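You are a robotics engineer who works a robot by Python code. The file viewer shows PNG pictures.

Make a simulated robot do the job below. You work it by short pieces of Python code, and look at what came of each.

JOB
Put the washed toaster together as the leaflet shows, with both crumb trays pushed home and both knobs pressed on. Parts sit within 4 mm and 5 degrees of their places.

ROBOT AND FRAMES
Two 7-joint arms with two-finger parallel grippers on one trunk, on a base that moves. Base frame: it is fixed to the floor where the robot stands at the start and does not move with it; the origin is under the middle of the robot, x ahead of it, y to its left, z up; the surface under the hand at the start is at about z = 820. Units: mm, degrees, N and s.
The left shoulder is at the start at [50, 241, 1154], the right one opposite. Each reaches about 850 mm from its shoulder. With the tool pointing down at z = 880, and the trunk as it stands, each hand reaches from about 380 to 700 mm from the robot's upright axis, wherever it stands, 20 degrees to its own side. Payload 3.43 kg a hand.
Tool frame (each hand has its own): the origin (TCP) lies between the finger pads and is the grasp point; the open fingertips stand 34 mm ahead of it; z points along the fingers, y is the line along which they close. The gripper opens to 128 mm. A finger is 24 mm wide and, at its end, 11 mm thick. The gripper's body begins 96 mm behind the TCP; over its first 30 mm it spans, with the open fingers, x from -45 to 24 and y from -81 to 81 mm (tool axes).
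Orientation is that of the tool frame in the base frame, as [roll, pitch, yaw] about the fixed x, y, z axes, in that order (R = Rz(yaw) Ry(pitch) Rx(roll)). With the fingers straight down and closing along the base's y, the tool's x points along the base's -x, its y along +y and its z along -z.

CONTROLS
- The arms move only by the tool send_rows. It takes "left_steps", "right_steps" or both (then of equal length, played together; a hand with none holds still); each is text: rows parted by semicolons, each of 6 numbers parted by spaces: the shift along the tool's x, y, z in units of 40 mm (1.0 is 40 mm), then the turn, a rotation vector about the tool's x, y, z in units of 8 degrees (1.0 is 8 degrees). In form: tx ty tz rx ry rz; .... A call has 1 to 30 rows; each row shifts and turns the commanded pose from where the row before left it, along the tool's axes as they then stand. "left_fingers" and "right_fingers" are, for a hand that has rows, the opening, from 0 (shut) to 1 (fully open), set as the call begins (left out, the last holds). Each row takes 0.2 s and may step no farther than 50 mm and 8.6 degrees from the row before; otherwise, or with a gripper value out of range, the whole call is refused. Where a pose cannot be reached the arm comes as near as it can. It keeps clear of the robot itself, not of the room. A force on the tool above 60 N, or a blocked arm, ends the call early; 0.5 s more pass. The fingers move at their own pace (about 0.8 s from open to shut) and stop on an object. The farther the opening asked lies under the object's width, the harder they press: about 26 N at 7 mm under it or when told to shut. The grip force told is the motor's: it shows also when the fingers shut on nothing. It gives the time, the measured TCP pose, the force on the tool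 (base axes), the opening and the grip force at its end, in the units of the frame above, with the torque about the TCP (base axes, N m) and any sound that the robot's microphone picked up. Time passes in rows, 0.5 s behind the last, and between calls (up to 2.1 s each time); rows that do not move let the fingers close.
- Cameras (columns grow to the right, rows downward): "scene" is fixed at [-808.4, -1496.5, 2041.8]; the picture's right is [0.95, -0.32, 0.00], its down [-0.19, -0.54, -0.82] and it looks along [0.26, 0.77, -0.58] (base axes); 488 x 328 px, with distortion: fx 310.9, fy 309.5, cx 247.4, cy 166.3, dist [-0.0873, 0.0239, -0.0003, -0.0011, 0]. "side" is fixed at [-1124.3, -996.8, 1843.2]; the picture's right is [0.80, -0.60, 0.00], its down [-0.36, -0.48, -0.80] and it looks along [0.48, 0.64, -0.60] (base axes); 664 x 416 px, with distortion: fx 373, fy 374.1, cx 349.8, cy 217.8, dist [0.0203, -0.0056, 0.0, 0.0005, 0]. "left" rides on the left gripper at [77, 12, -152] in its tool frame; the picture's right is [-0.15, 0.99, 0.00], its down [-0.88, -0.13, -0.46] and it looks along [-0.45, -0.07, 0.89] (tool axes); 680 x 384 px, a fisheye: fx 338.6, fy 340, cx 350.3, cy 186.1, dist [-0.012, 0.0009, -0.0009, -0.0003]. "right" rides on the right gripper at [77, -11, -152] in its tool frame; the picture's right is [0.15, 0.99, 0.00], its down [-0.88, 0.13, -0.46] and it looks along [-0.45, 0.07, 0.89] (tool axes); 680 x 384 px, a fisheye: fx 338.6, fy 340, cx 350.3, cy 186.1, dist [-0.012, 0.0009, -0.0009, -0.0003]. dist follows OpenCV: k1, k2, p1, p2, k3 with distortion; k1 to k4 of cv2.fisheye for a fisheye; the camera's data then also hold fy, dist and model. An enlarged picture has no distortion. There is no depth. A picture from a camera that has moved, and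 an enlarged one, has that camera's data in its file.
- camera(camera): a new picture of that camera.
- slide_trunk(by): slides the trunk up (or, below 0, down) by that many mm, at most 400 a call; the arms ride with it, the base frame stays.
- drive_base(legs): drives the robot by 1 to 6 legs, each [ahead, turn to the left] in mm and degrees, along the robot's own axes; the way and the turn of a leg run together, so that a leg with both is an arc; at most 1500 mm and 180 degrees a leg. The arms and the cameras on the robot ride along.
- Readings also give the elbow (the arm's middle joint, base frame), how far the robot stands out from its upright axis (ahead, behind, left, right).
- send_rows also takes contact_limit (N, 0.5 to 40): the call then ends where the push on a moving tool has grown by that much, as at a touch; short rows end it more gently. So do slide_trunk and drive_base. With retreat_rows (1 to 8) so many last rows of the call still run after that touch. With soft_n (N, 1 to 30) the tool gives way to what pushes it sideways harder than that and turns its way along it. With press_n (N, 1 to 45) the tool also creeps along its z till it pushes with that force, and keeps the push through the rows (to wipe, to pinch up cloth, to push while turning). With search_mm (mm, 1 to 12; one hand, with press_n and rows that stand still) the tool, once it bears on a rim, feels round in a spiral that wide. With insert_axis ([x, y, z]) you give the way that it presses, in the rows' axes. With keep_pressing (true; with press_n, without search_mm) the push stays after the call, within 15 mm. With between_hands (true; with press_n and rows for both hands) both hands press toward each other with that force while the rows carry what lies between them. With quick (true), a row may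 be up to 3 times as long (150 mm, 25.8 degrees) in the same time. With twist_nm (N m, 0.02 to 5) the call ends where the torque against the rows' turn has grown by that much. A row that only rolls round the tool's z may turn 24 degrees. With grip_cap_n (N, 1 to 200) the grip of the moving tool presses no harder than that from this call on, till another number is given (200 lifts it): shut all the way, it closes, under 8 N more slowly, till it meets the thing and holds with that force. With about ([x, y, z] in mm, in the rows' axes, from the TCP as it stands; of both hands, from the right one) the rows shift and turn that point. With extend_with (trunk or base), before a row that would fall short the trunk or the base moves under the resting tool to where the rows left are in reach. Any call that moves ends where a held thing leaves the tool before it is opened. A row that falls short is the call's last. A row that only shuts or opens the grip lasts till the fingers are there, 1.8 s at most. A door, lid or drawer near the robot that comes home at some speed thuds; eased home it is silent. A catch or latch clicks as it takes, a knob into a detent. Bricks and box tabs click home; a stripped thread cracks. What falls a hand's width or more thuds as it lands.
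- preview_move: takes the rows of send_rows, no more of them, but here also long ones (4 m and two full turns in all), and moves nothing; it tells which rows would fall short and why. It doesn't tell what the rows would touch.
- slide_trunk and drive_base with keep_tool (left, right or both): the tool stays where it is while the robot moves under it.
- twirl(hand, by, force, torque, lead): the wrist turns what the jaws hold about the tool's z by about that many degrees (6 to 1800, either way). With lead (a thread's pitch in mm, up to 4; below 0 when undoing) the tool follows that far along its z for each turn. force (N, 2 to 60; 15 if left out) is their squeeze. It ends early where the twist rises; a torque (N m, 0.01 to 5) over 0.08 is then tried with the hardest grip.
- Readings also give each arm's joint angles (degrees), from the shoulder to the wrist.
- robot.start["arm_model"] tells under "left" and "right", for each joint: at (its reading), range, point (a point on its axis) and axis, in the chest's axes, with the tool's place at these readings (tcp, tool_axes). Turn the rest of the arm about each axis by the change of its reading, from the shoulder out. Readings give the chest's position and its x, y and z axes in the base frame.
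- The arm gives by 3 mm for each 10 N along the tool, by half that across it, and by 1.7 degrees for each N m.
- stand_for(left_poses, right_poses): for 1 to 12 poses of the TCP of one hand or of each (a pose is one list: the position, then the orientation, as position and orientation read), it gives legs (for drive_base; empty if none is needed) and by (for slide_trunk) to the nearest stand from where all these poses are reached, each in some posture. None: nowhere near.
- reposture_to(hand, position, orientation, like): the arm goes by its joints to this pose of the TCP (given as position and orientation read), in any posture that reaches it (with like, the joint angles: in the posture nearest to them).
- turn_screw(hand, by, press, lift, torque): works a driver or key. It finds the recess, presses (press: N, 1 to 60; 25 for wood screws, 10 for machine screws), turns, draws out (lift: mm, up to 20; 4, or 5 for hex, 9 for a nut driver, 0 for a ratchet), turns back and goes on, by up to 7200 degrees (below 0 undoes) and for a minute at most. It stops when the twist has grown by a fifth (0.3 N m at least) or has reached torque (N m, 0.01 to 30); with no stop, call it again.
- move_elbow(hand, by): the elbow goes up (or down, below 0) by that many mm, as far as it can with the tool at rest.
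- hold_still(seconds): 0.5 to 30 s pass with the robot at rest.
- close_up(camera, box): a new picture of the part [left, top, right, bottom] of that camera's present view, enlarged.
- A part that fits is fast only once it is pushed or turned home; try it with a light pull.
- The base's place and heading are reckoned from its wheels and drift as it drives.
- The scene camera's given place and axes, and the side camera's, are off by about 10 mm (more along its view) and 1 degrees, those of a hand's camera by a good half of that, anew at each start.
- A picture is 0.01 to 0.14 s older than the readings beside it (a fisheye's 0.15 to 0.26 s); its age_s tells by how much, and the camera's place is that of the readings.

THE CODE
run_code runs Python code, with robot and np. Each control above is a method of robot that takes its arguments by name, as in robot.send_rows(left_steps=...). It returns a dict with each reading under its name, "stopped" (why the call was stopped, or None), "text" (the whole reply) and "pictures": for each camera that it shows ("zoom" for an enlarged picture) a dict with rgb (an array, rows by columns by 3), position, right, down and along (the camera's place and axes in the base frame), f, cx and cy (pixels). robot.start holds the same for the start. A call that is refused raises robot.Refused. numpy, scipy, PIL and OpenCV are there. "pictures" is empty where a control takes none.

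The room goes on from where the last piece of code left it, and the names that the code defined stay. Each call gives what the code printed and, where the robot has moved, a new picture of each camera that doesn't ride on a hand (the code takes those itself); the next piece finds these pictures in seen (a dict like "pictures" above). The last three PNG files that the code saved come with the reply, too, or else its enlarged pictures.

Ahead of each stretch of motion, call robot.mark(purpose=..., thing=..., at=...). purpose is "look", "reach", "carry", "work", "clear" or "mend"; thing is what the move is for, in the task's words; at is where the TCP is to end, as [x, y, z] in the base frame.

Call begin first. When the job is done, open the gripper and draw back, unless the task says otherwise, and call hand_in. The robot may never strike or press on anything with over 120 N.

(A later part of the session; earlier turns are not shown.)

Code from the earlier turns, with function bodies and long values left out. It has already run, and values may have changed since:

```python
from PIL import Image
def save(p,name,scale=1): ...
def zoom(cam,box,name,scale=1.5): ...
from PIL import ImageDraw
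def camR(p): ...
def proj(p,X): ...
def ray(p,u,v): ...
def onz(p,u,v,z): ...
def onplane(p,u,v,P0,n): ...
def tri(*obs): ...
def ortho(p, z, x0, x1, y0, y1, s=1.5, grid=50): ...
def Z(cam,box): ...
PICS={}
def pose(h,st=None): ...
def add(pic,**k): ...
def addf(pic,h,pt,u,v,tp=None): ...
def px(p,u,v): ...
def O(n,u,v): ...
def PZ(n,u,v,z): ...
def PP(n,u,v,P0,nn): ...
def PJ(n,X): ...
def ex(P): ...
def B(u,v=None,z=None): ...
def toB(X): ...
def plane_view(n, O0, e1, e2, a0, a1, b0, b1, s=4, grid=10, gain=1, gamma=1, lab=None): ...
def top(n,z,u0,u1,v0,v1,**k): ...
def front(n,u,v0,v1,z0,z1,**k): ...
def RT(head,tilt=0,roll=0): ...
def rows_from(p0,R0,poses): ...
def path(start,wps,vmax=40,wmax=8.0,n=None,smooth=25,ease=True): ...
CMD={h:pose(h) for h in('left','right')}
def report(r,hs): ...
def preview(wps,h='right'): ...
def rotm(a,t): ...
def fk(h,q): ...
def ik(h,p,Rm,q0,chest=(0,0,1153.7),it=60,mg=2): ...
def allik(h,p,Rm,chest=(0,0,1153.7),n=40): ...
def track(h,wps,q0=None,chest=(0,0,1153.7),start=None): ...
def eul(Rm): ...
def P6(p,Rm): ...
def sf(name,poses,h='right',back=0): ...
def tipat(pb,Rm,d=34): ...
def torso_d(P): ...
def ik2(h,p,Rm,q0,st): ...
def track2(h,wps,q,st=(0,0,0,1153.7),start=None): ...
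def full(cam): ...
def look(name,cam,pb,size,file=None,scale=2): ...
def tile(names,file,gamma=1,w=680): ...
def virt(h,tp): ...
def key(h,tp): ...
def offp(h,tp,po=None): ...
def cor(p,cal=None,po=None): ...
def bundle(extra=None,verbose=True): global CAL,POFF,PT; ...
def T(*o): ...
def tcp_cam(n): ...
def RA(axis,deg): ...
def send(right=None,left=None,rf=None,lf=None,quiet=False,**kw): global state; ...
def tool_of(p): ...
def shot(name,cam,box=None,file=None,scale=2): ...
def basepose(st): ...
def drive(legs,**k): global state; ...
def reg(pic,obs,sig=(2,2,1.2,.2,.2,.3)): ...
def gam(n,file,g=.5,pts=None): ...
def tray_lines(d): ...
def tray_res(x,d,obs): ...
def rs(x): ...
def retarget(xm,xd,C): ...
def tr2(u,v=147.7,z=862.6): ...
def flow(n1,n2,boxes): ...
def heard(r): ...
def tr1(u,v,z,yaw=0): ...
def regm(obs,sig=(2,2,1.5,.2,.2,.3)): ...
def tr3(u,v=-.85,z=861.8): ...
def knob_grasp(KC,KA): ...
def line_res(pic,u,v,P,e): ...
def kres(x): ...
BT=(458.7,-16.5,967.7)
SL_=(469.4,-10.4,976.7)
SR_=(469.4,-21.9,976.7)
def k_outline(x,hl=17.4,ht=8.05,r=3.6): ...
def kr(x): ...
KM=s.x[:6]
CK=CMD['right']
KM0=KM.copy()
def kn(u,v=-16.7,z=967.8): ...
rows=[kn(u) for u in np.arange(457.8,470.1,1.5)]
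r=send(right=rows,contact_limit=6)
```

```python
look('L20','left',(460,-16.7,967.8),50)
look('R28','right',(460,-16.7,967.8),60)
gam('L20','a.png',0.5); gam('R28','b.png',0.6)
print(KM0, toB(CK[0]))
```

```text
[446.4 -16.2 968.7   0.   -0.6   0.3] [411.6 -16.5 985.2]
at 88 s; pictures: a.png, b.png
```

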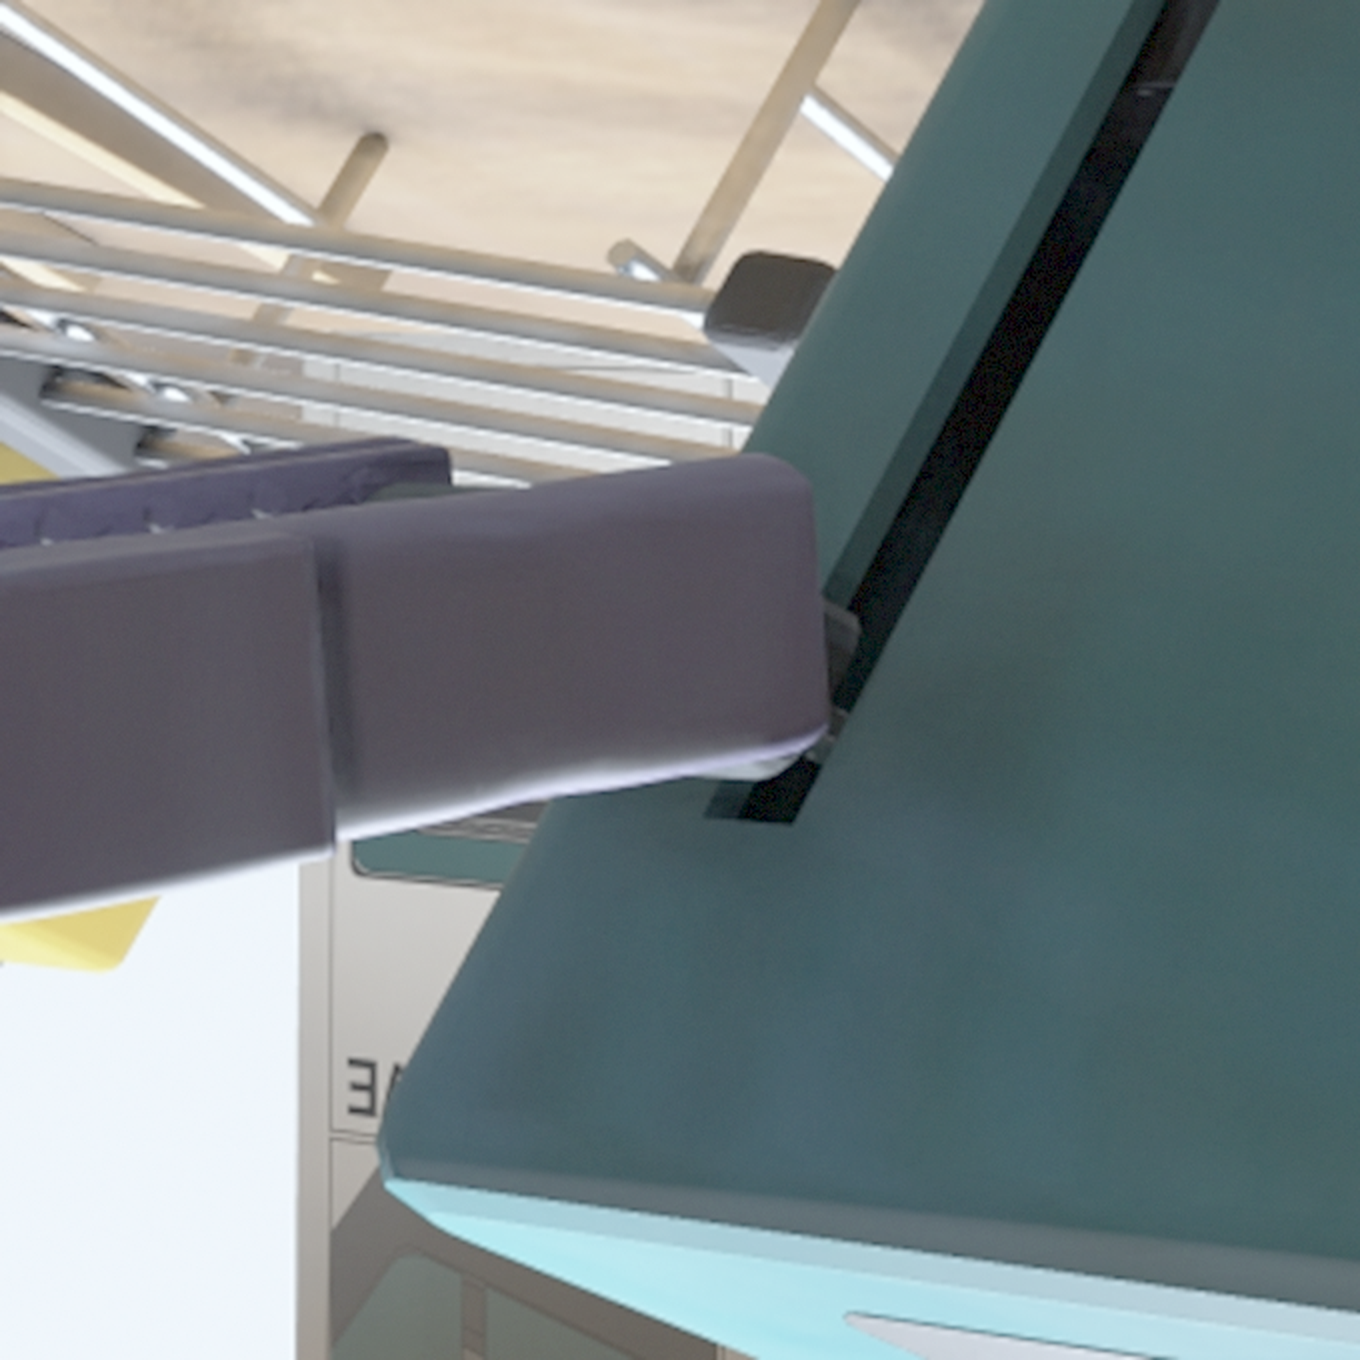

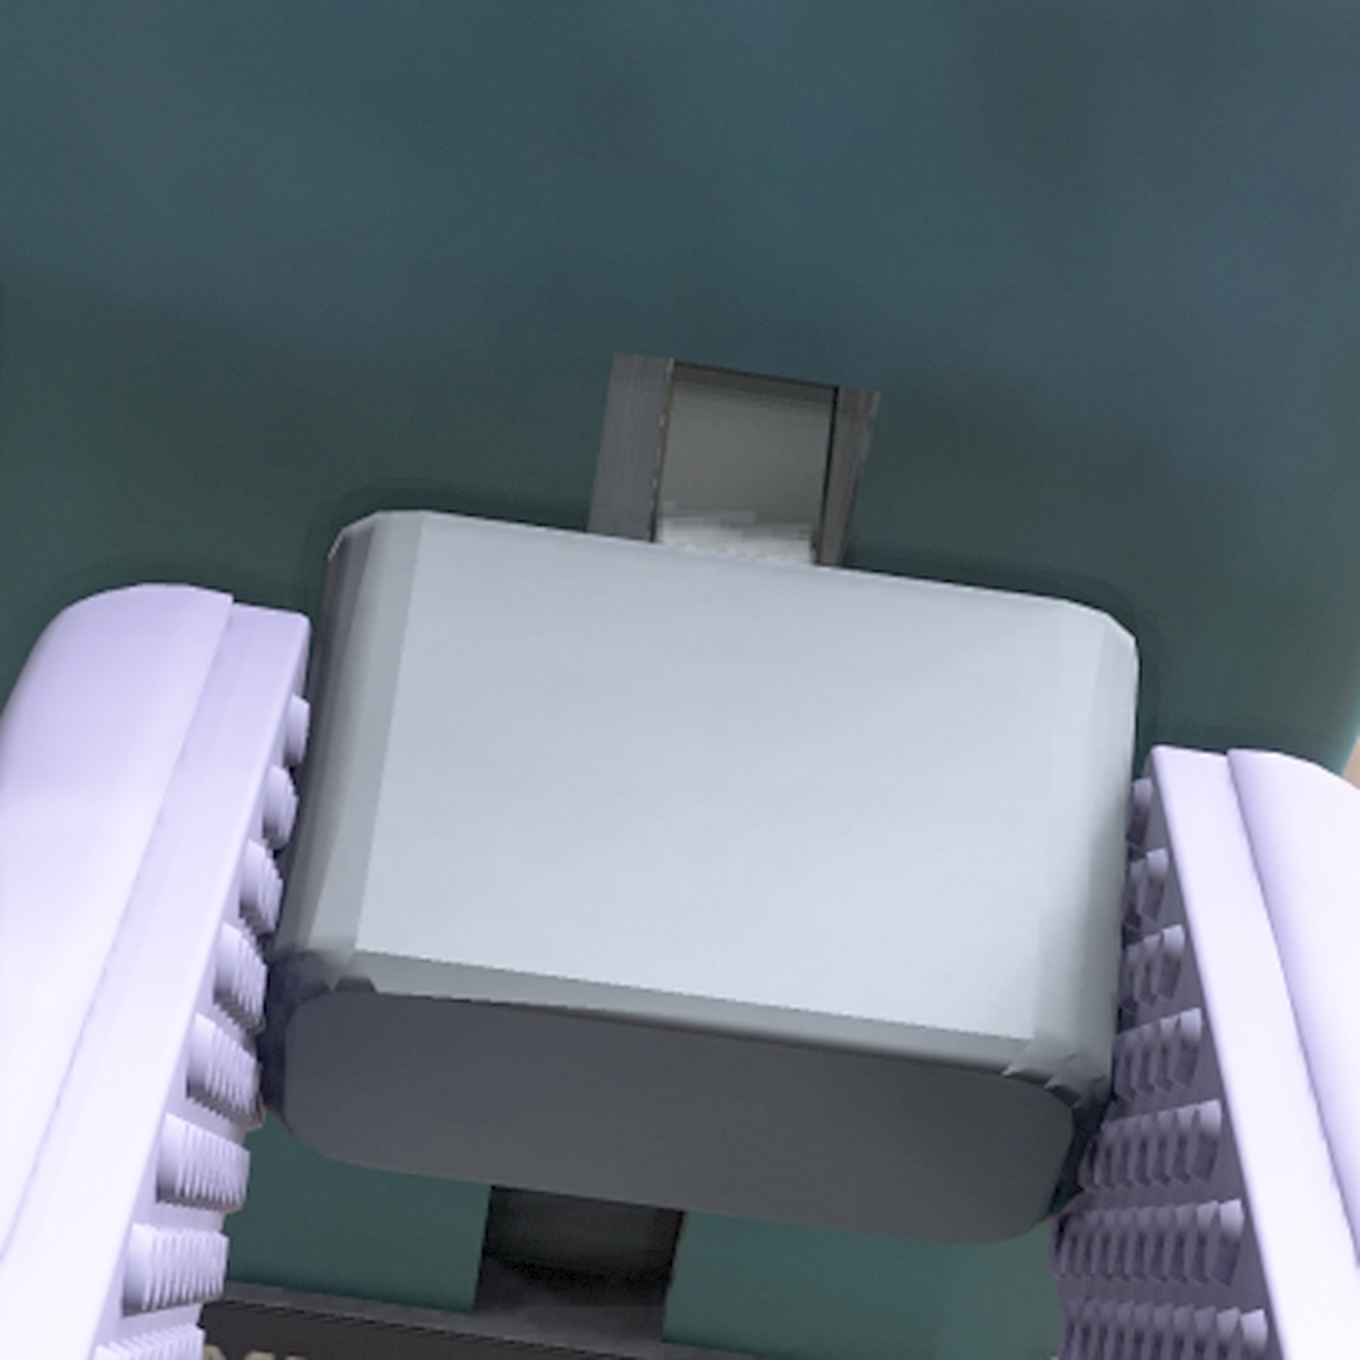

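```python
import copy
def sheet(names,file,g=.55,w=450,cols=3):
    ims=[]
    for n in names:
        a=PICS[n]['rgb']; a=((a/255)**g*255).astype(np.uint8); im=Image.fromarray(a).resize((w,int(a.shape[0]*w/a.shape[1])),Image.LANCZOS); ImageDraw.Draw(im).text((5,5),n,fill='red'); ims.append(im)
    H=max(i.height for i in ims); rows=-(-len(ims)//cols)
    out=Image.new('RGB',(w*cols,H*rows))
    for i,x in enumerate(ims): out.paste(x,(w*(i%cols),H*(i//cols)))
    out.save(file)
sheet(['R19','L12','R20','L13','R21','L14','R22','L15','R23'],'a.png')
sheet(['R24','L16','R25','L17','S11','S10','Llev','Rlev','Slev'],'b.png')
```

```text
at 88 s; pictures: a.png, b.png
```

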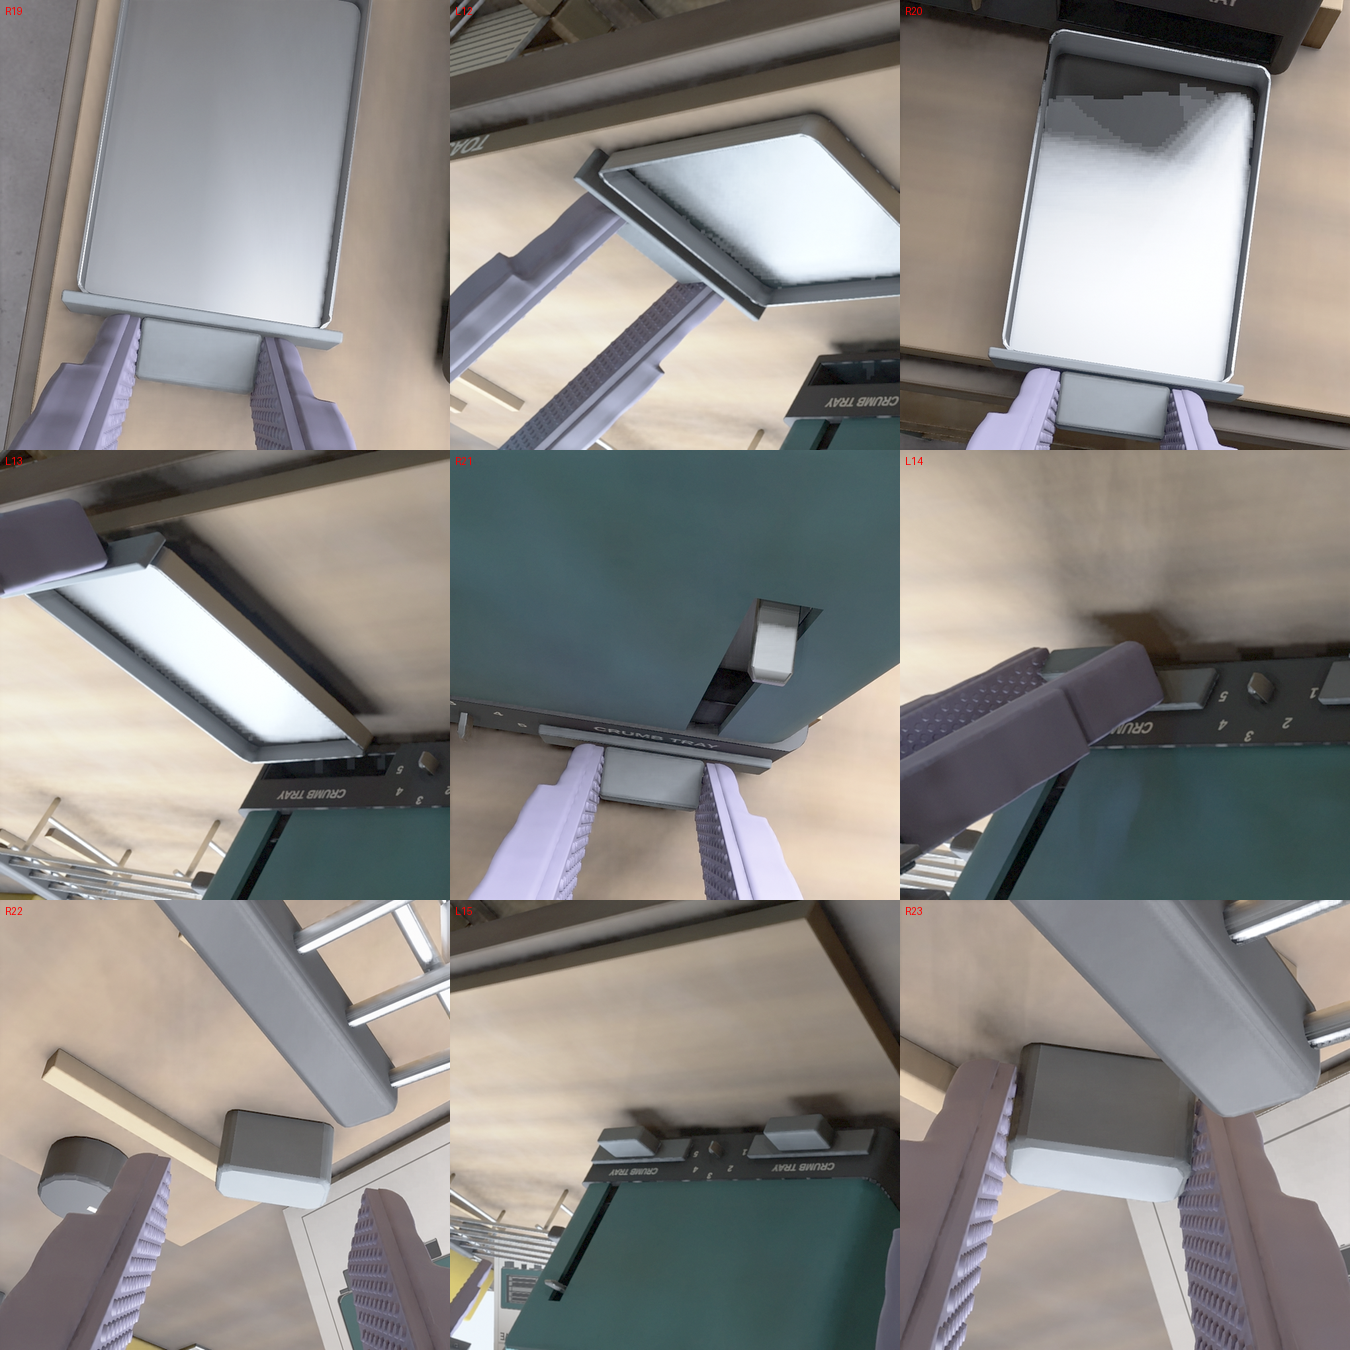

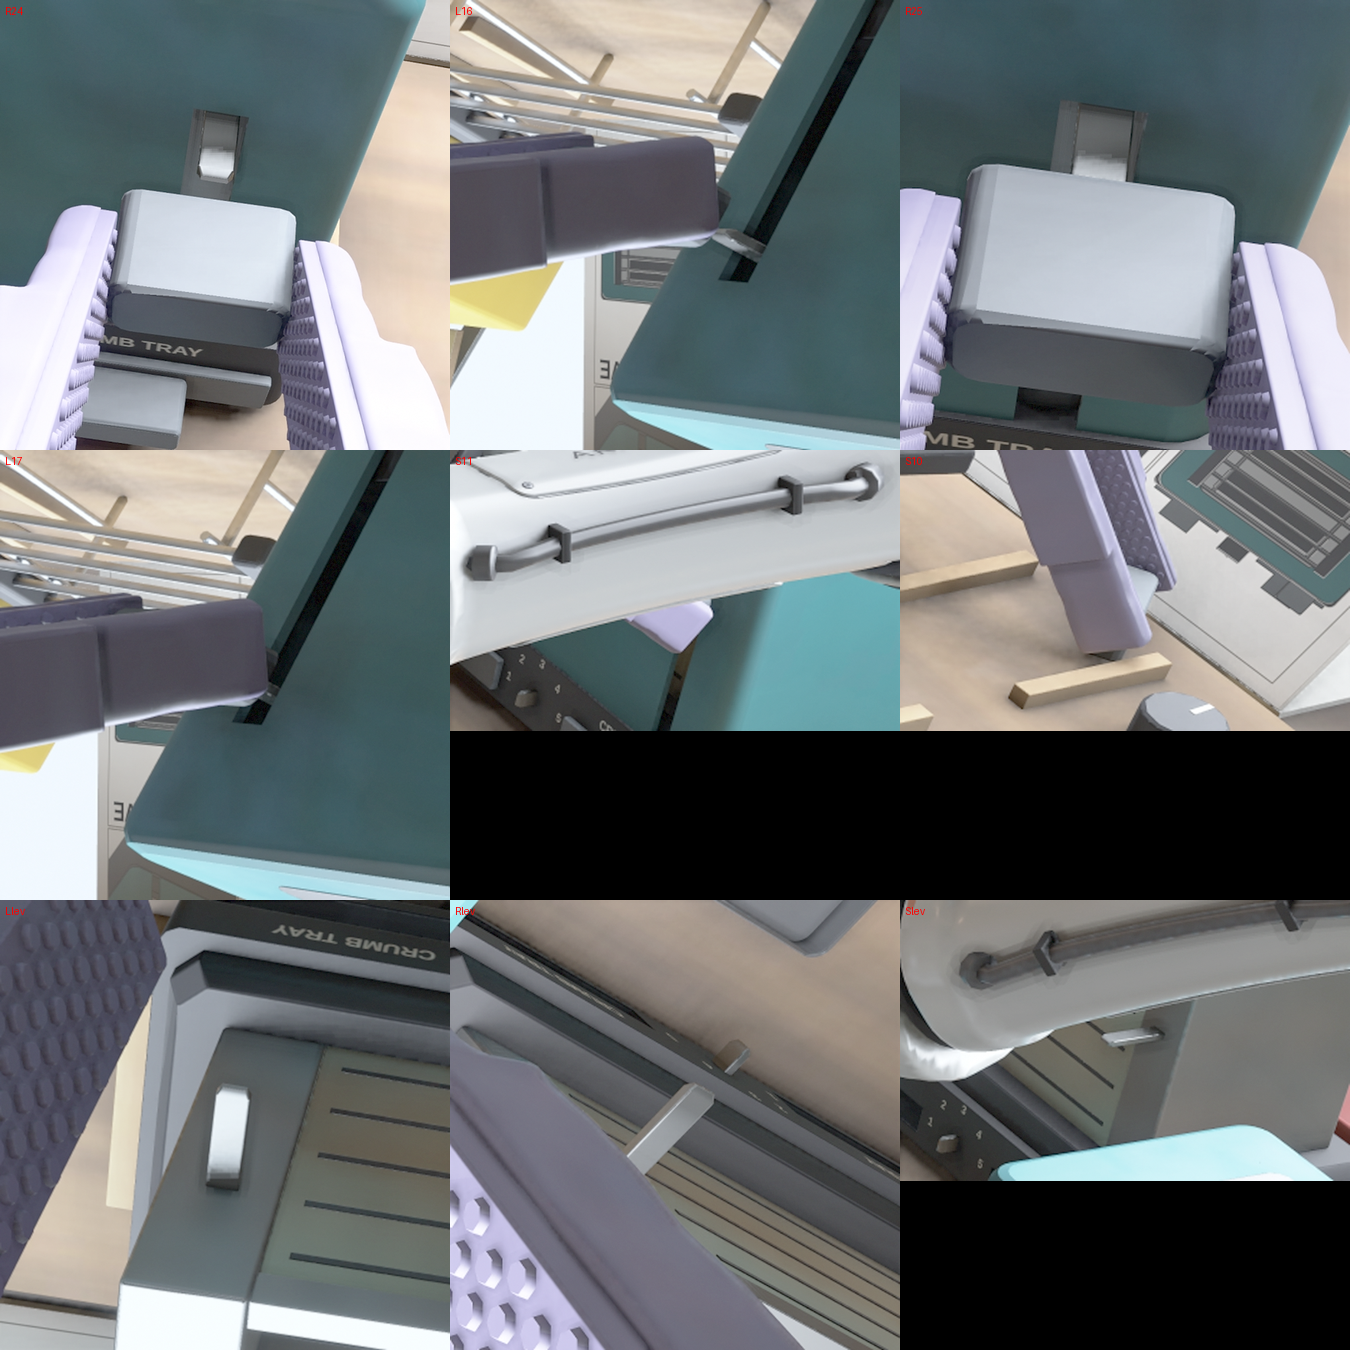

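```python
def crop(n,box,file=None,g=.45,k=4,pts=None):
    p=PICS[n]; s=p['scale']; a=((p['rgb']/255)**g*255).astype(np.uint8); im=Image.fromarray(a).resize((int((box[2]-box[0])*k),int((box[3]-box[1])*k)),Image.BICUBIC,box=tuple(b/s for b in box)); d=ImageDraw.Draw(im)
    for L_ in (pts or []):
        uv=(PJ(n,B(np.array(L_,float).reshape(-1,3)))+.5-np.array(box[:2]))*k-.5
        if len(uv)>1: d.line([tuple(x) for x in uv],fill='red')
        else: x,y=uv[0]; d.ellipse([x-3,y-3,x+3,y+3],outline='red')
    if file: im.save(file)
    return im
print(PICS['L16']['scale'],PICS['L20']['scale'],toB(cor('L16')['position']),toB(cor('L20')['position']))
print(PJ('L16',B(SL_)),PJ('L16',B(SR_)),PJ('L20',B(SL_)),PJ('L20',B(SR_)))
crop('L16',(660,540,1000,880),'a.png'); crop('L20',(640,540,980,880),'b.png')
```

```text
2 2 [ 184.   401.6 1079. ] [ 184.5  402.2 1079.2]
[900.1 852.3] [812.4 844.7] [777.6 808.8] [689.7 801.1]
at 88 s; pictures: a.png, b.png
```

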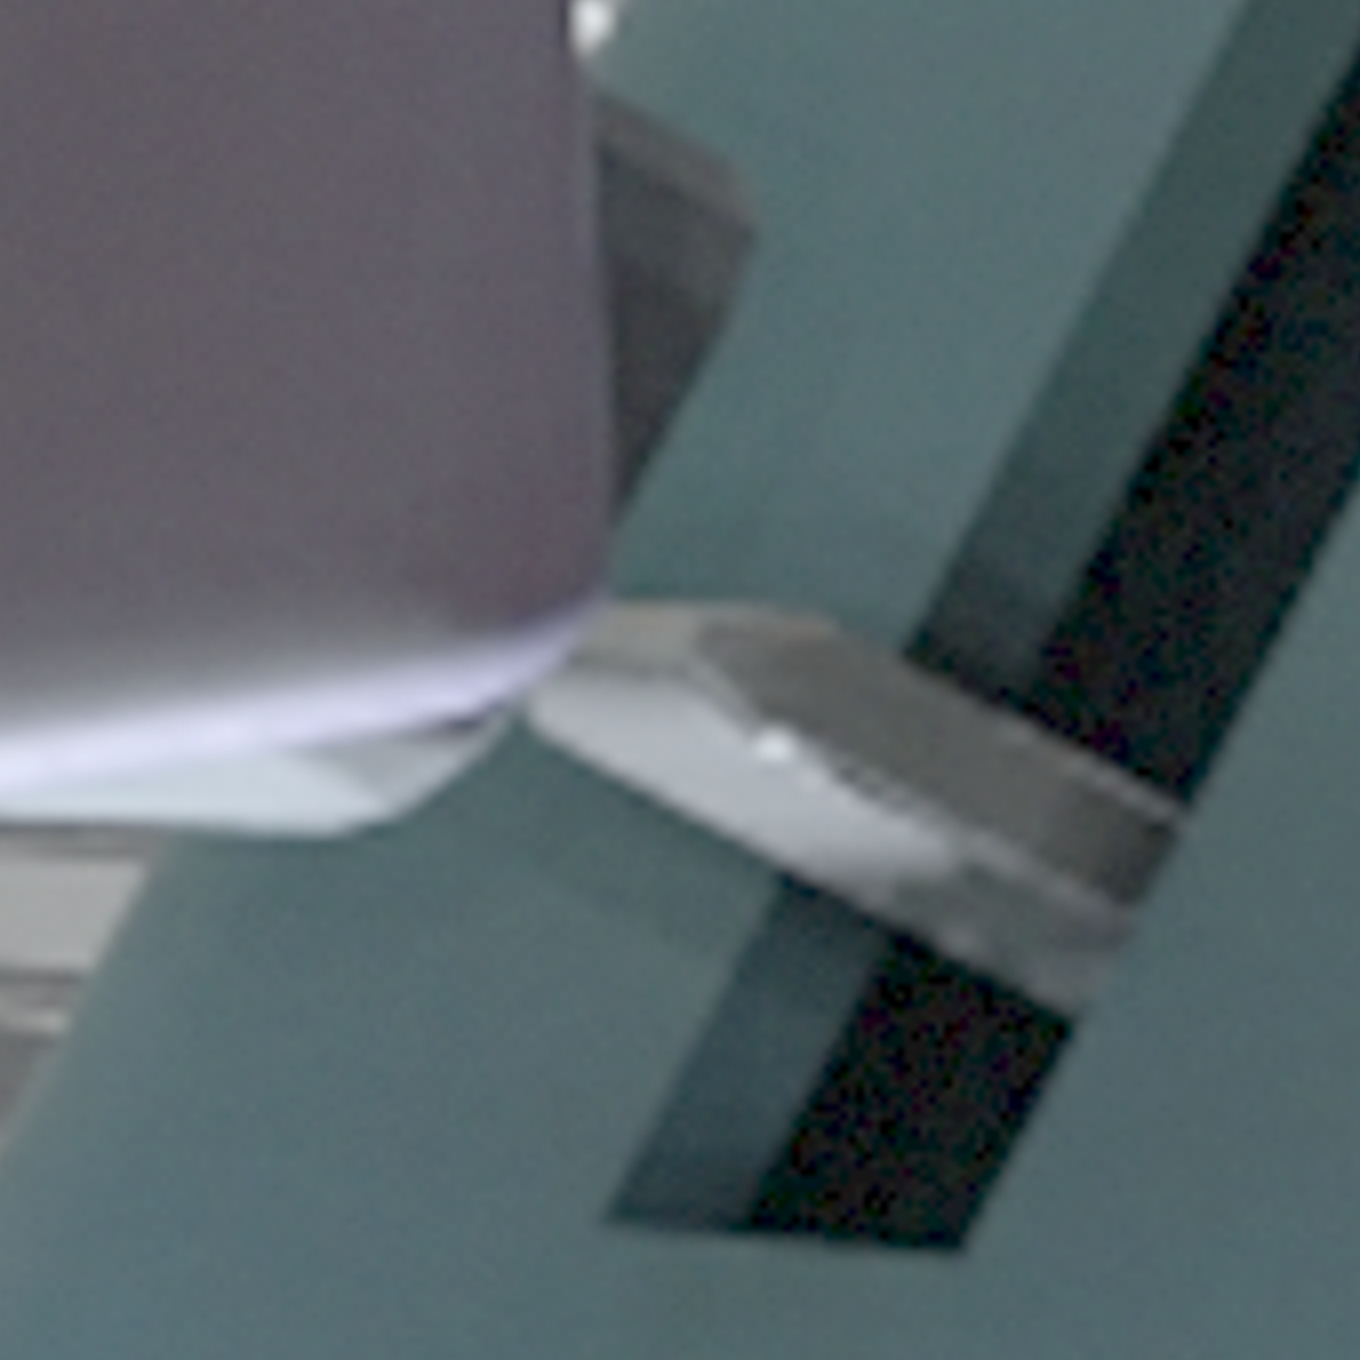

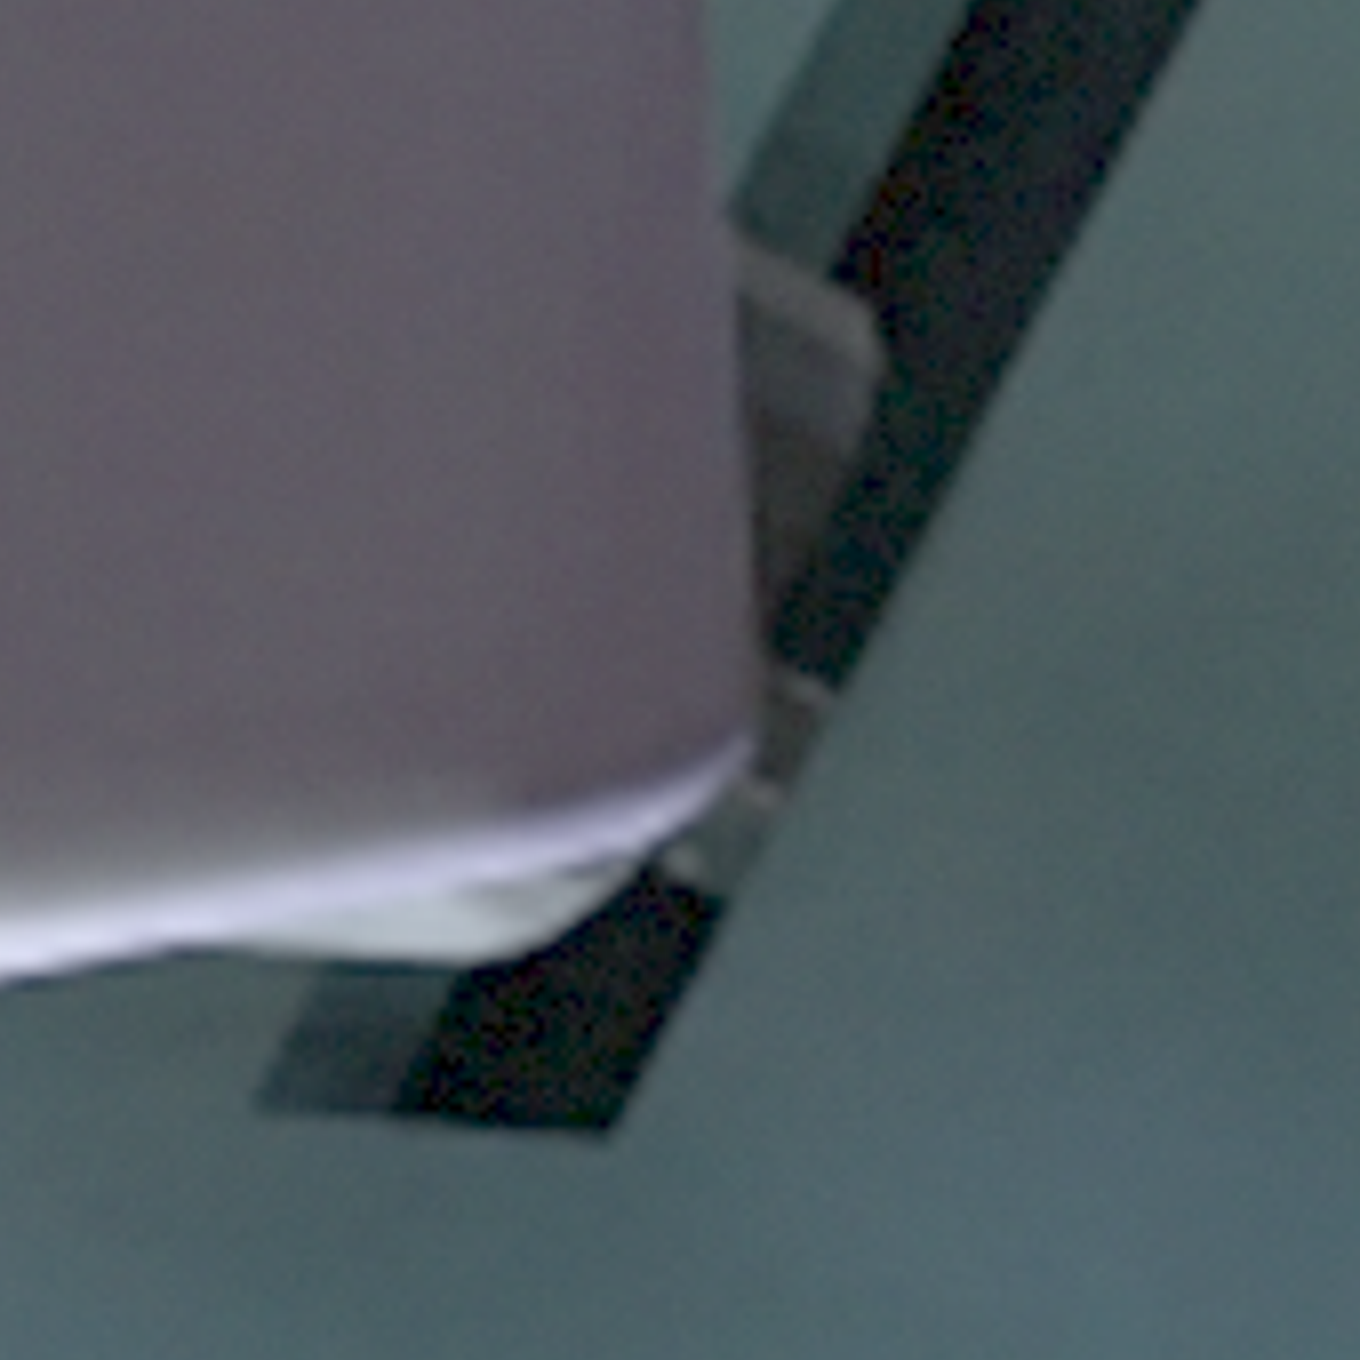

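```python
regm([('L20',SL_,640+612/4,540+1140/4),('L20',SR_,640+255/4,540+1108/4)])
def jac(n,P):
    return np.stack([PJ(n,B(np.array(P)+e))-PJ(n,B(P)) for e in np.eye(3)],1)
J=jac('L20',(452,0,963)); print(J)
d=np.array([481,245])/4
for dv in (-1,-.5,0): print(dv,np.linalg.solve(J[:,[0,2]],d-J[:,1]*dv))
print(PJ('R28',B(SL_)),PJ('R28',B(SR_)))
bl=lambda hw=4,ht=1.5:[[(u,BT[1]+sy*hw,BT[2]+sz*ht) for u in(460,469.4)] for sy in(1,-1) for sz in(1,-1)]
crop('L16',(660,540,1000,880),'a.png',pts=bl()+k_outline(KM0))
gam('R24','b.png',.6,pts=bl()+k_outline(KM0)+[[SL_],[SR_]])
```

```text
reg off [-0.8 -0.4 -0.4] [0.05, 0.02, -0.12] rms 0.17 tcp [ 317.3  339.9 1007.9]
[[ 9.4  7.9 -5.6]
 [ 5.3  0.5 10.6]]
-1 [13.2 -0.7]
-0.5 [12.8 -0.6]
0 [12.5 -0.4]
[586.5 392.9] [840.9 432.3]
at 88 s; pictures: a.png, b.png
```

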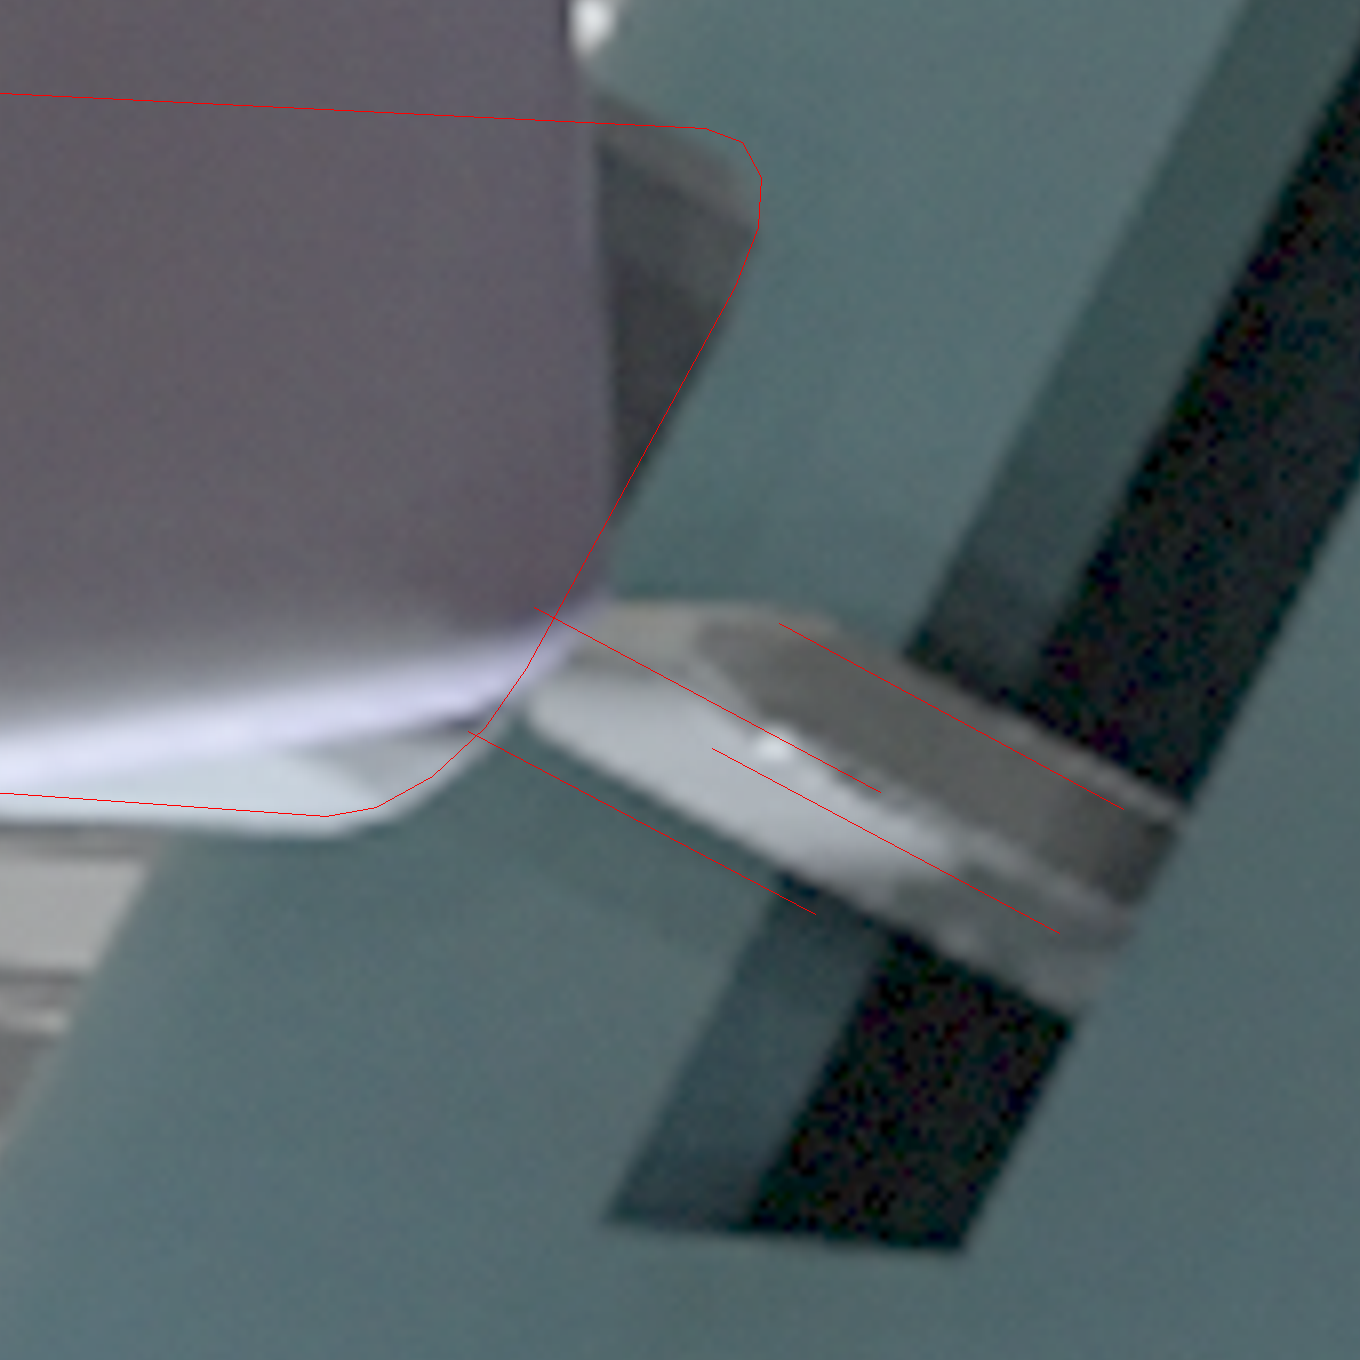

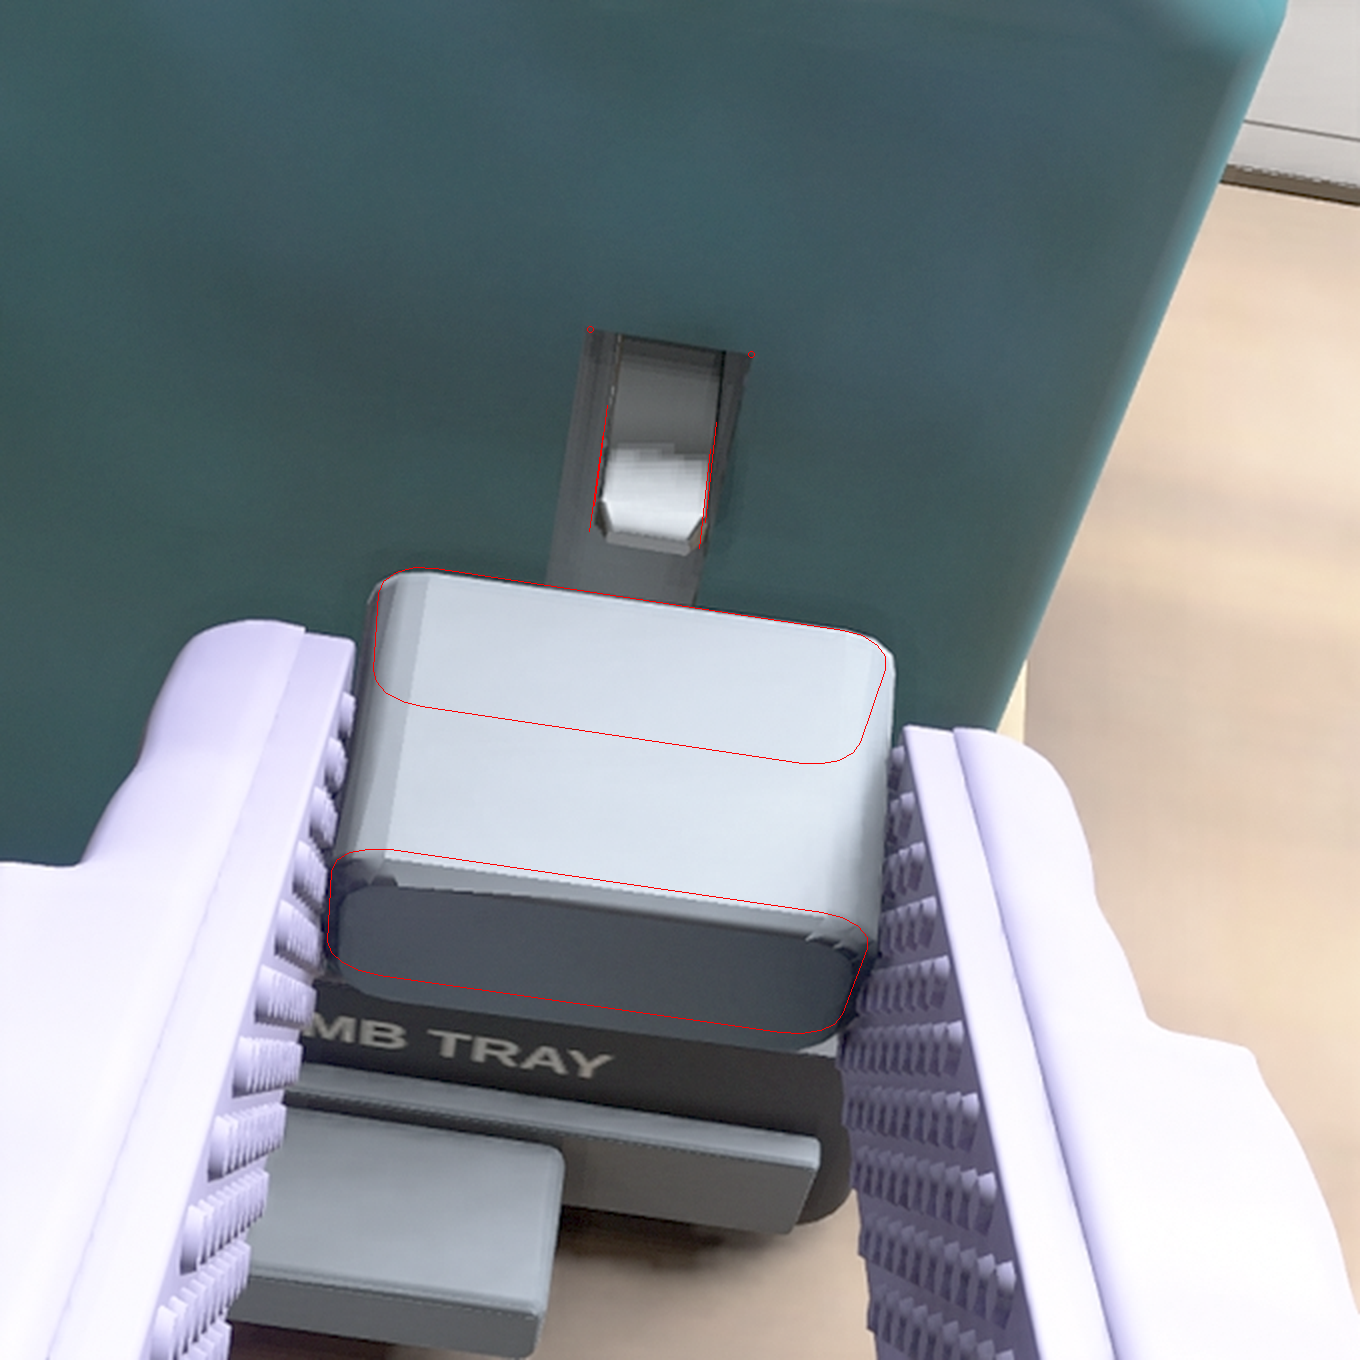

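```python
CMD['right']=kn(459.4)
robot.mark(purpose='work',thing='lever knob',at=kn(468.5,-16.9,967.1)[0].tolist())
rows=[kn(459.0,-16.9,967.1)]+[kn(u,-16.9,967.1) for u in np.arange(459.8,471,1.3)]
r=send(right=rows,contact_limit=7); heard(r)
look('L21','left',(460,-16.7,967.8),50)
look('R29','right',(460,-16.7,967.8),60)
crop('L21',(640,540,980,880),'a.png'); gam('R29','b.png',0.6)
```

```text
t 90.2 stopped: stopped in row 6 (right hand): the force on the tool changed by as much as was asked; the commanded pose now lies on the row's line, as far along as the tool got
right B [423.  -18.2 983.6] err [-0.  -1.2 -0.3] [ 0.2 -0.1  0.3] F [-1.2 -0.1 -1.1] T [-0.01, 0.08, 0.03] gap 34.8 26.2 q [99.8, 31.7, -106.8, 122.9, -139.6, 97.5, 113.5]
right joints allow a turn about the tool's z of [80.0, -310.0]
stopped in row 6 (right hand) the force on the tool changed by as much as was asked; the commanded pose now lies on the row's line, as far along as the tool got
chest [-131.8, -0.7, 1153.4]
   extra: ["stopped in row 6 (right hand): the force on the tool changed by as much as was asked; the commanded pose now lies on the row's line, as far along as the tool got"]
at 90 s; pictures: scene, side, a.png, b.png
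```

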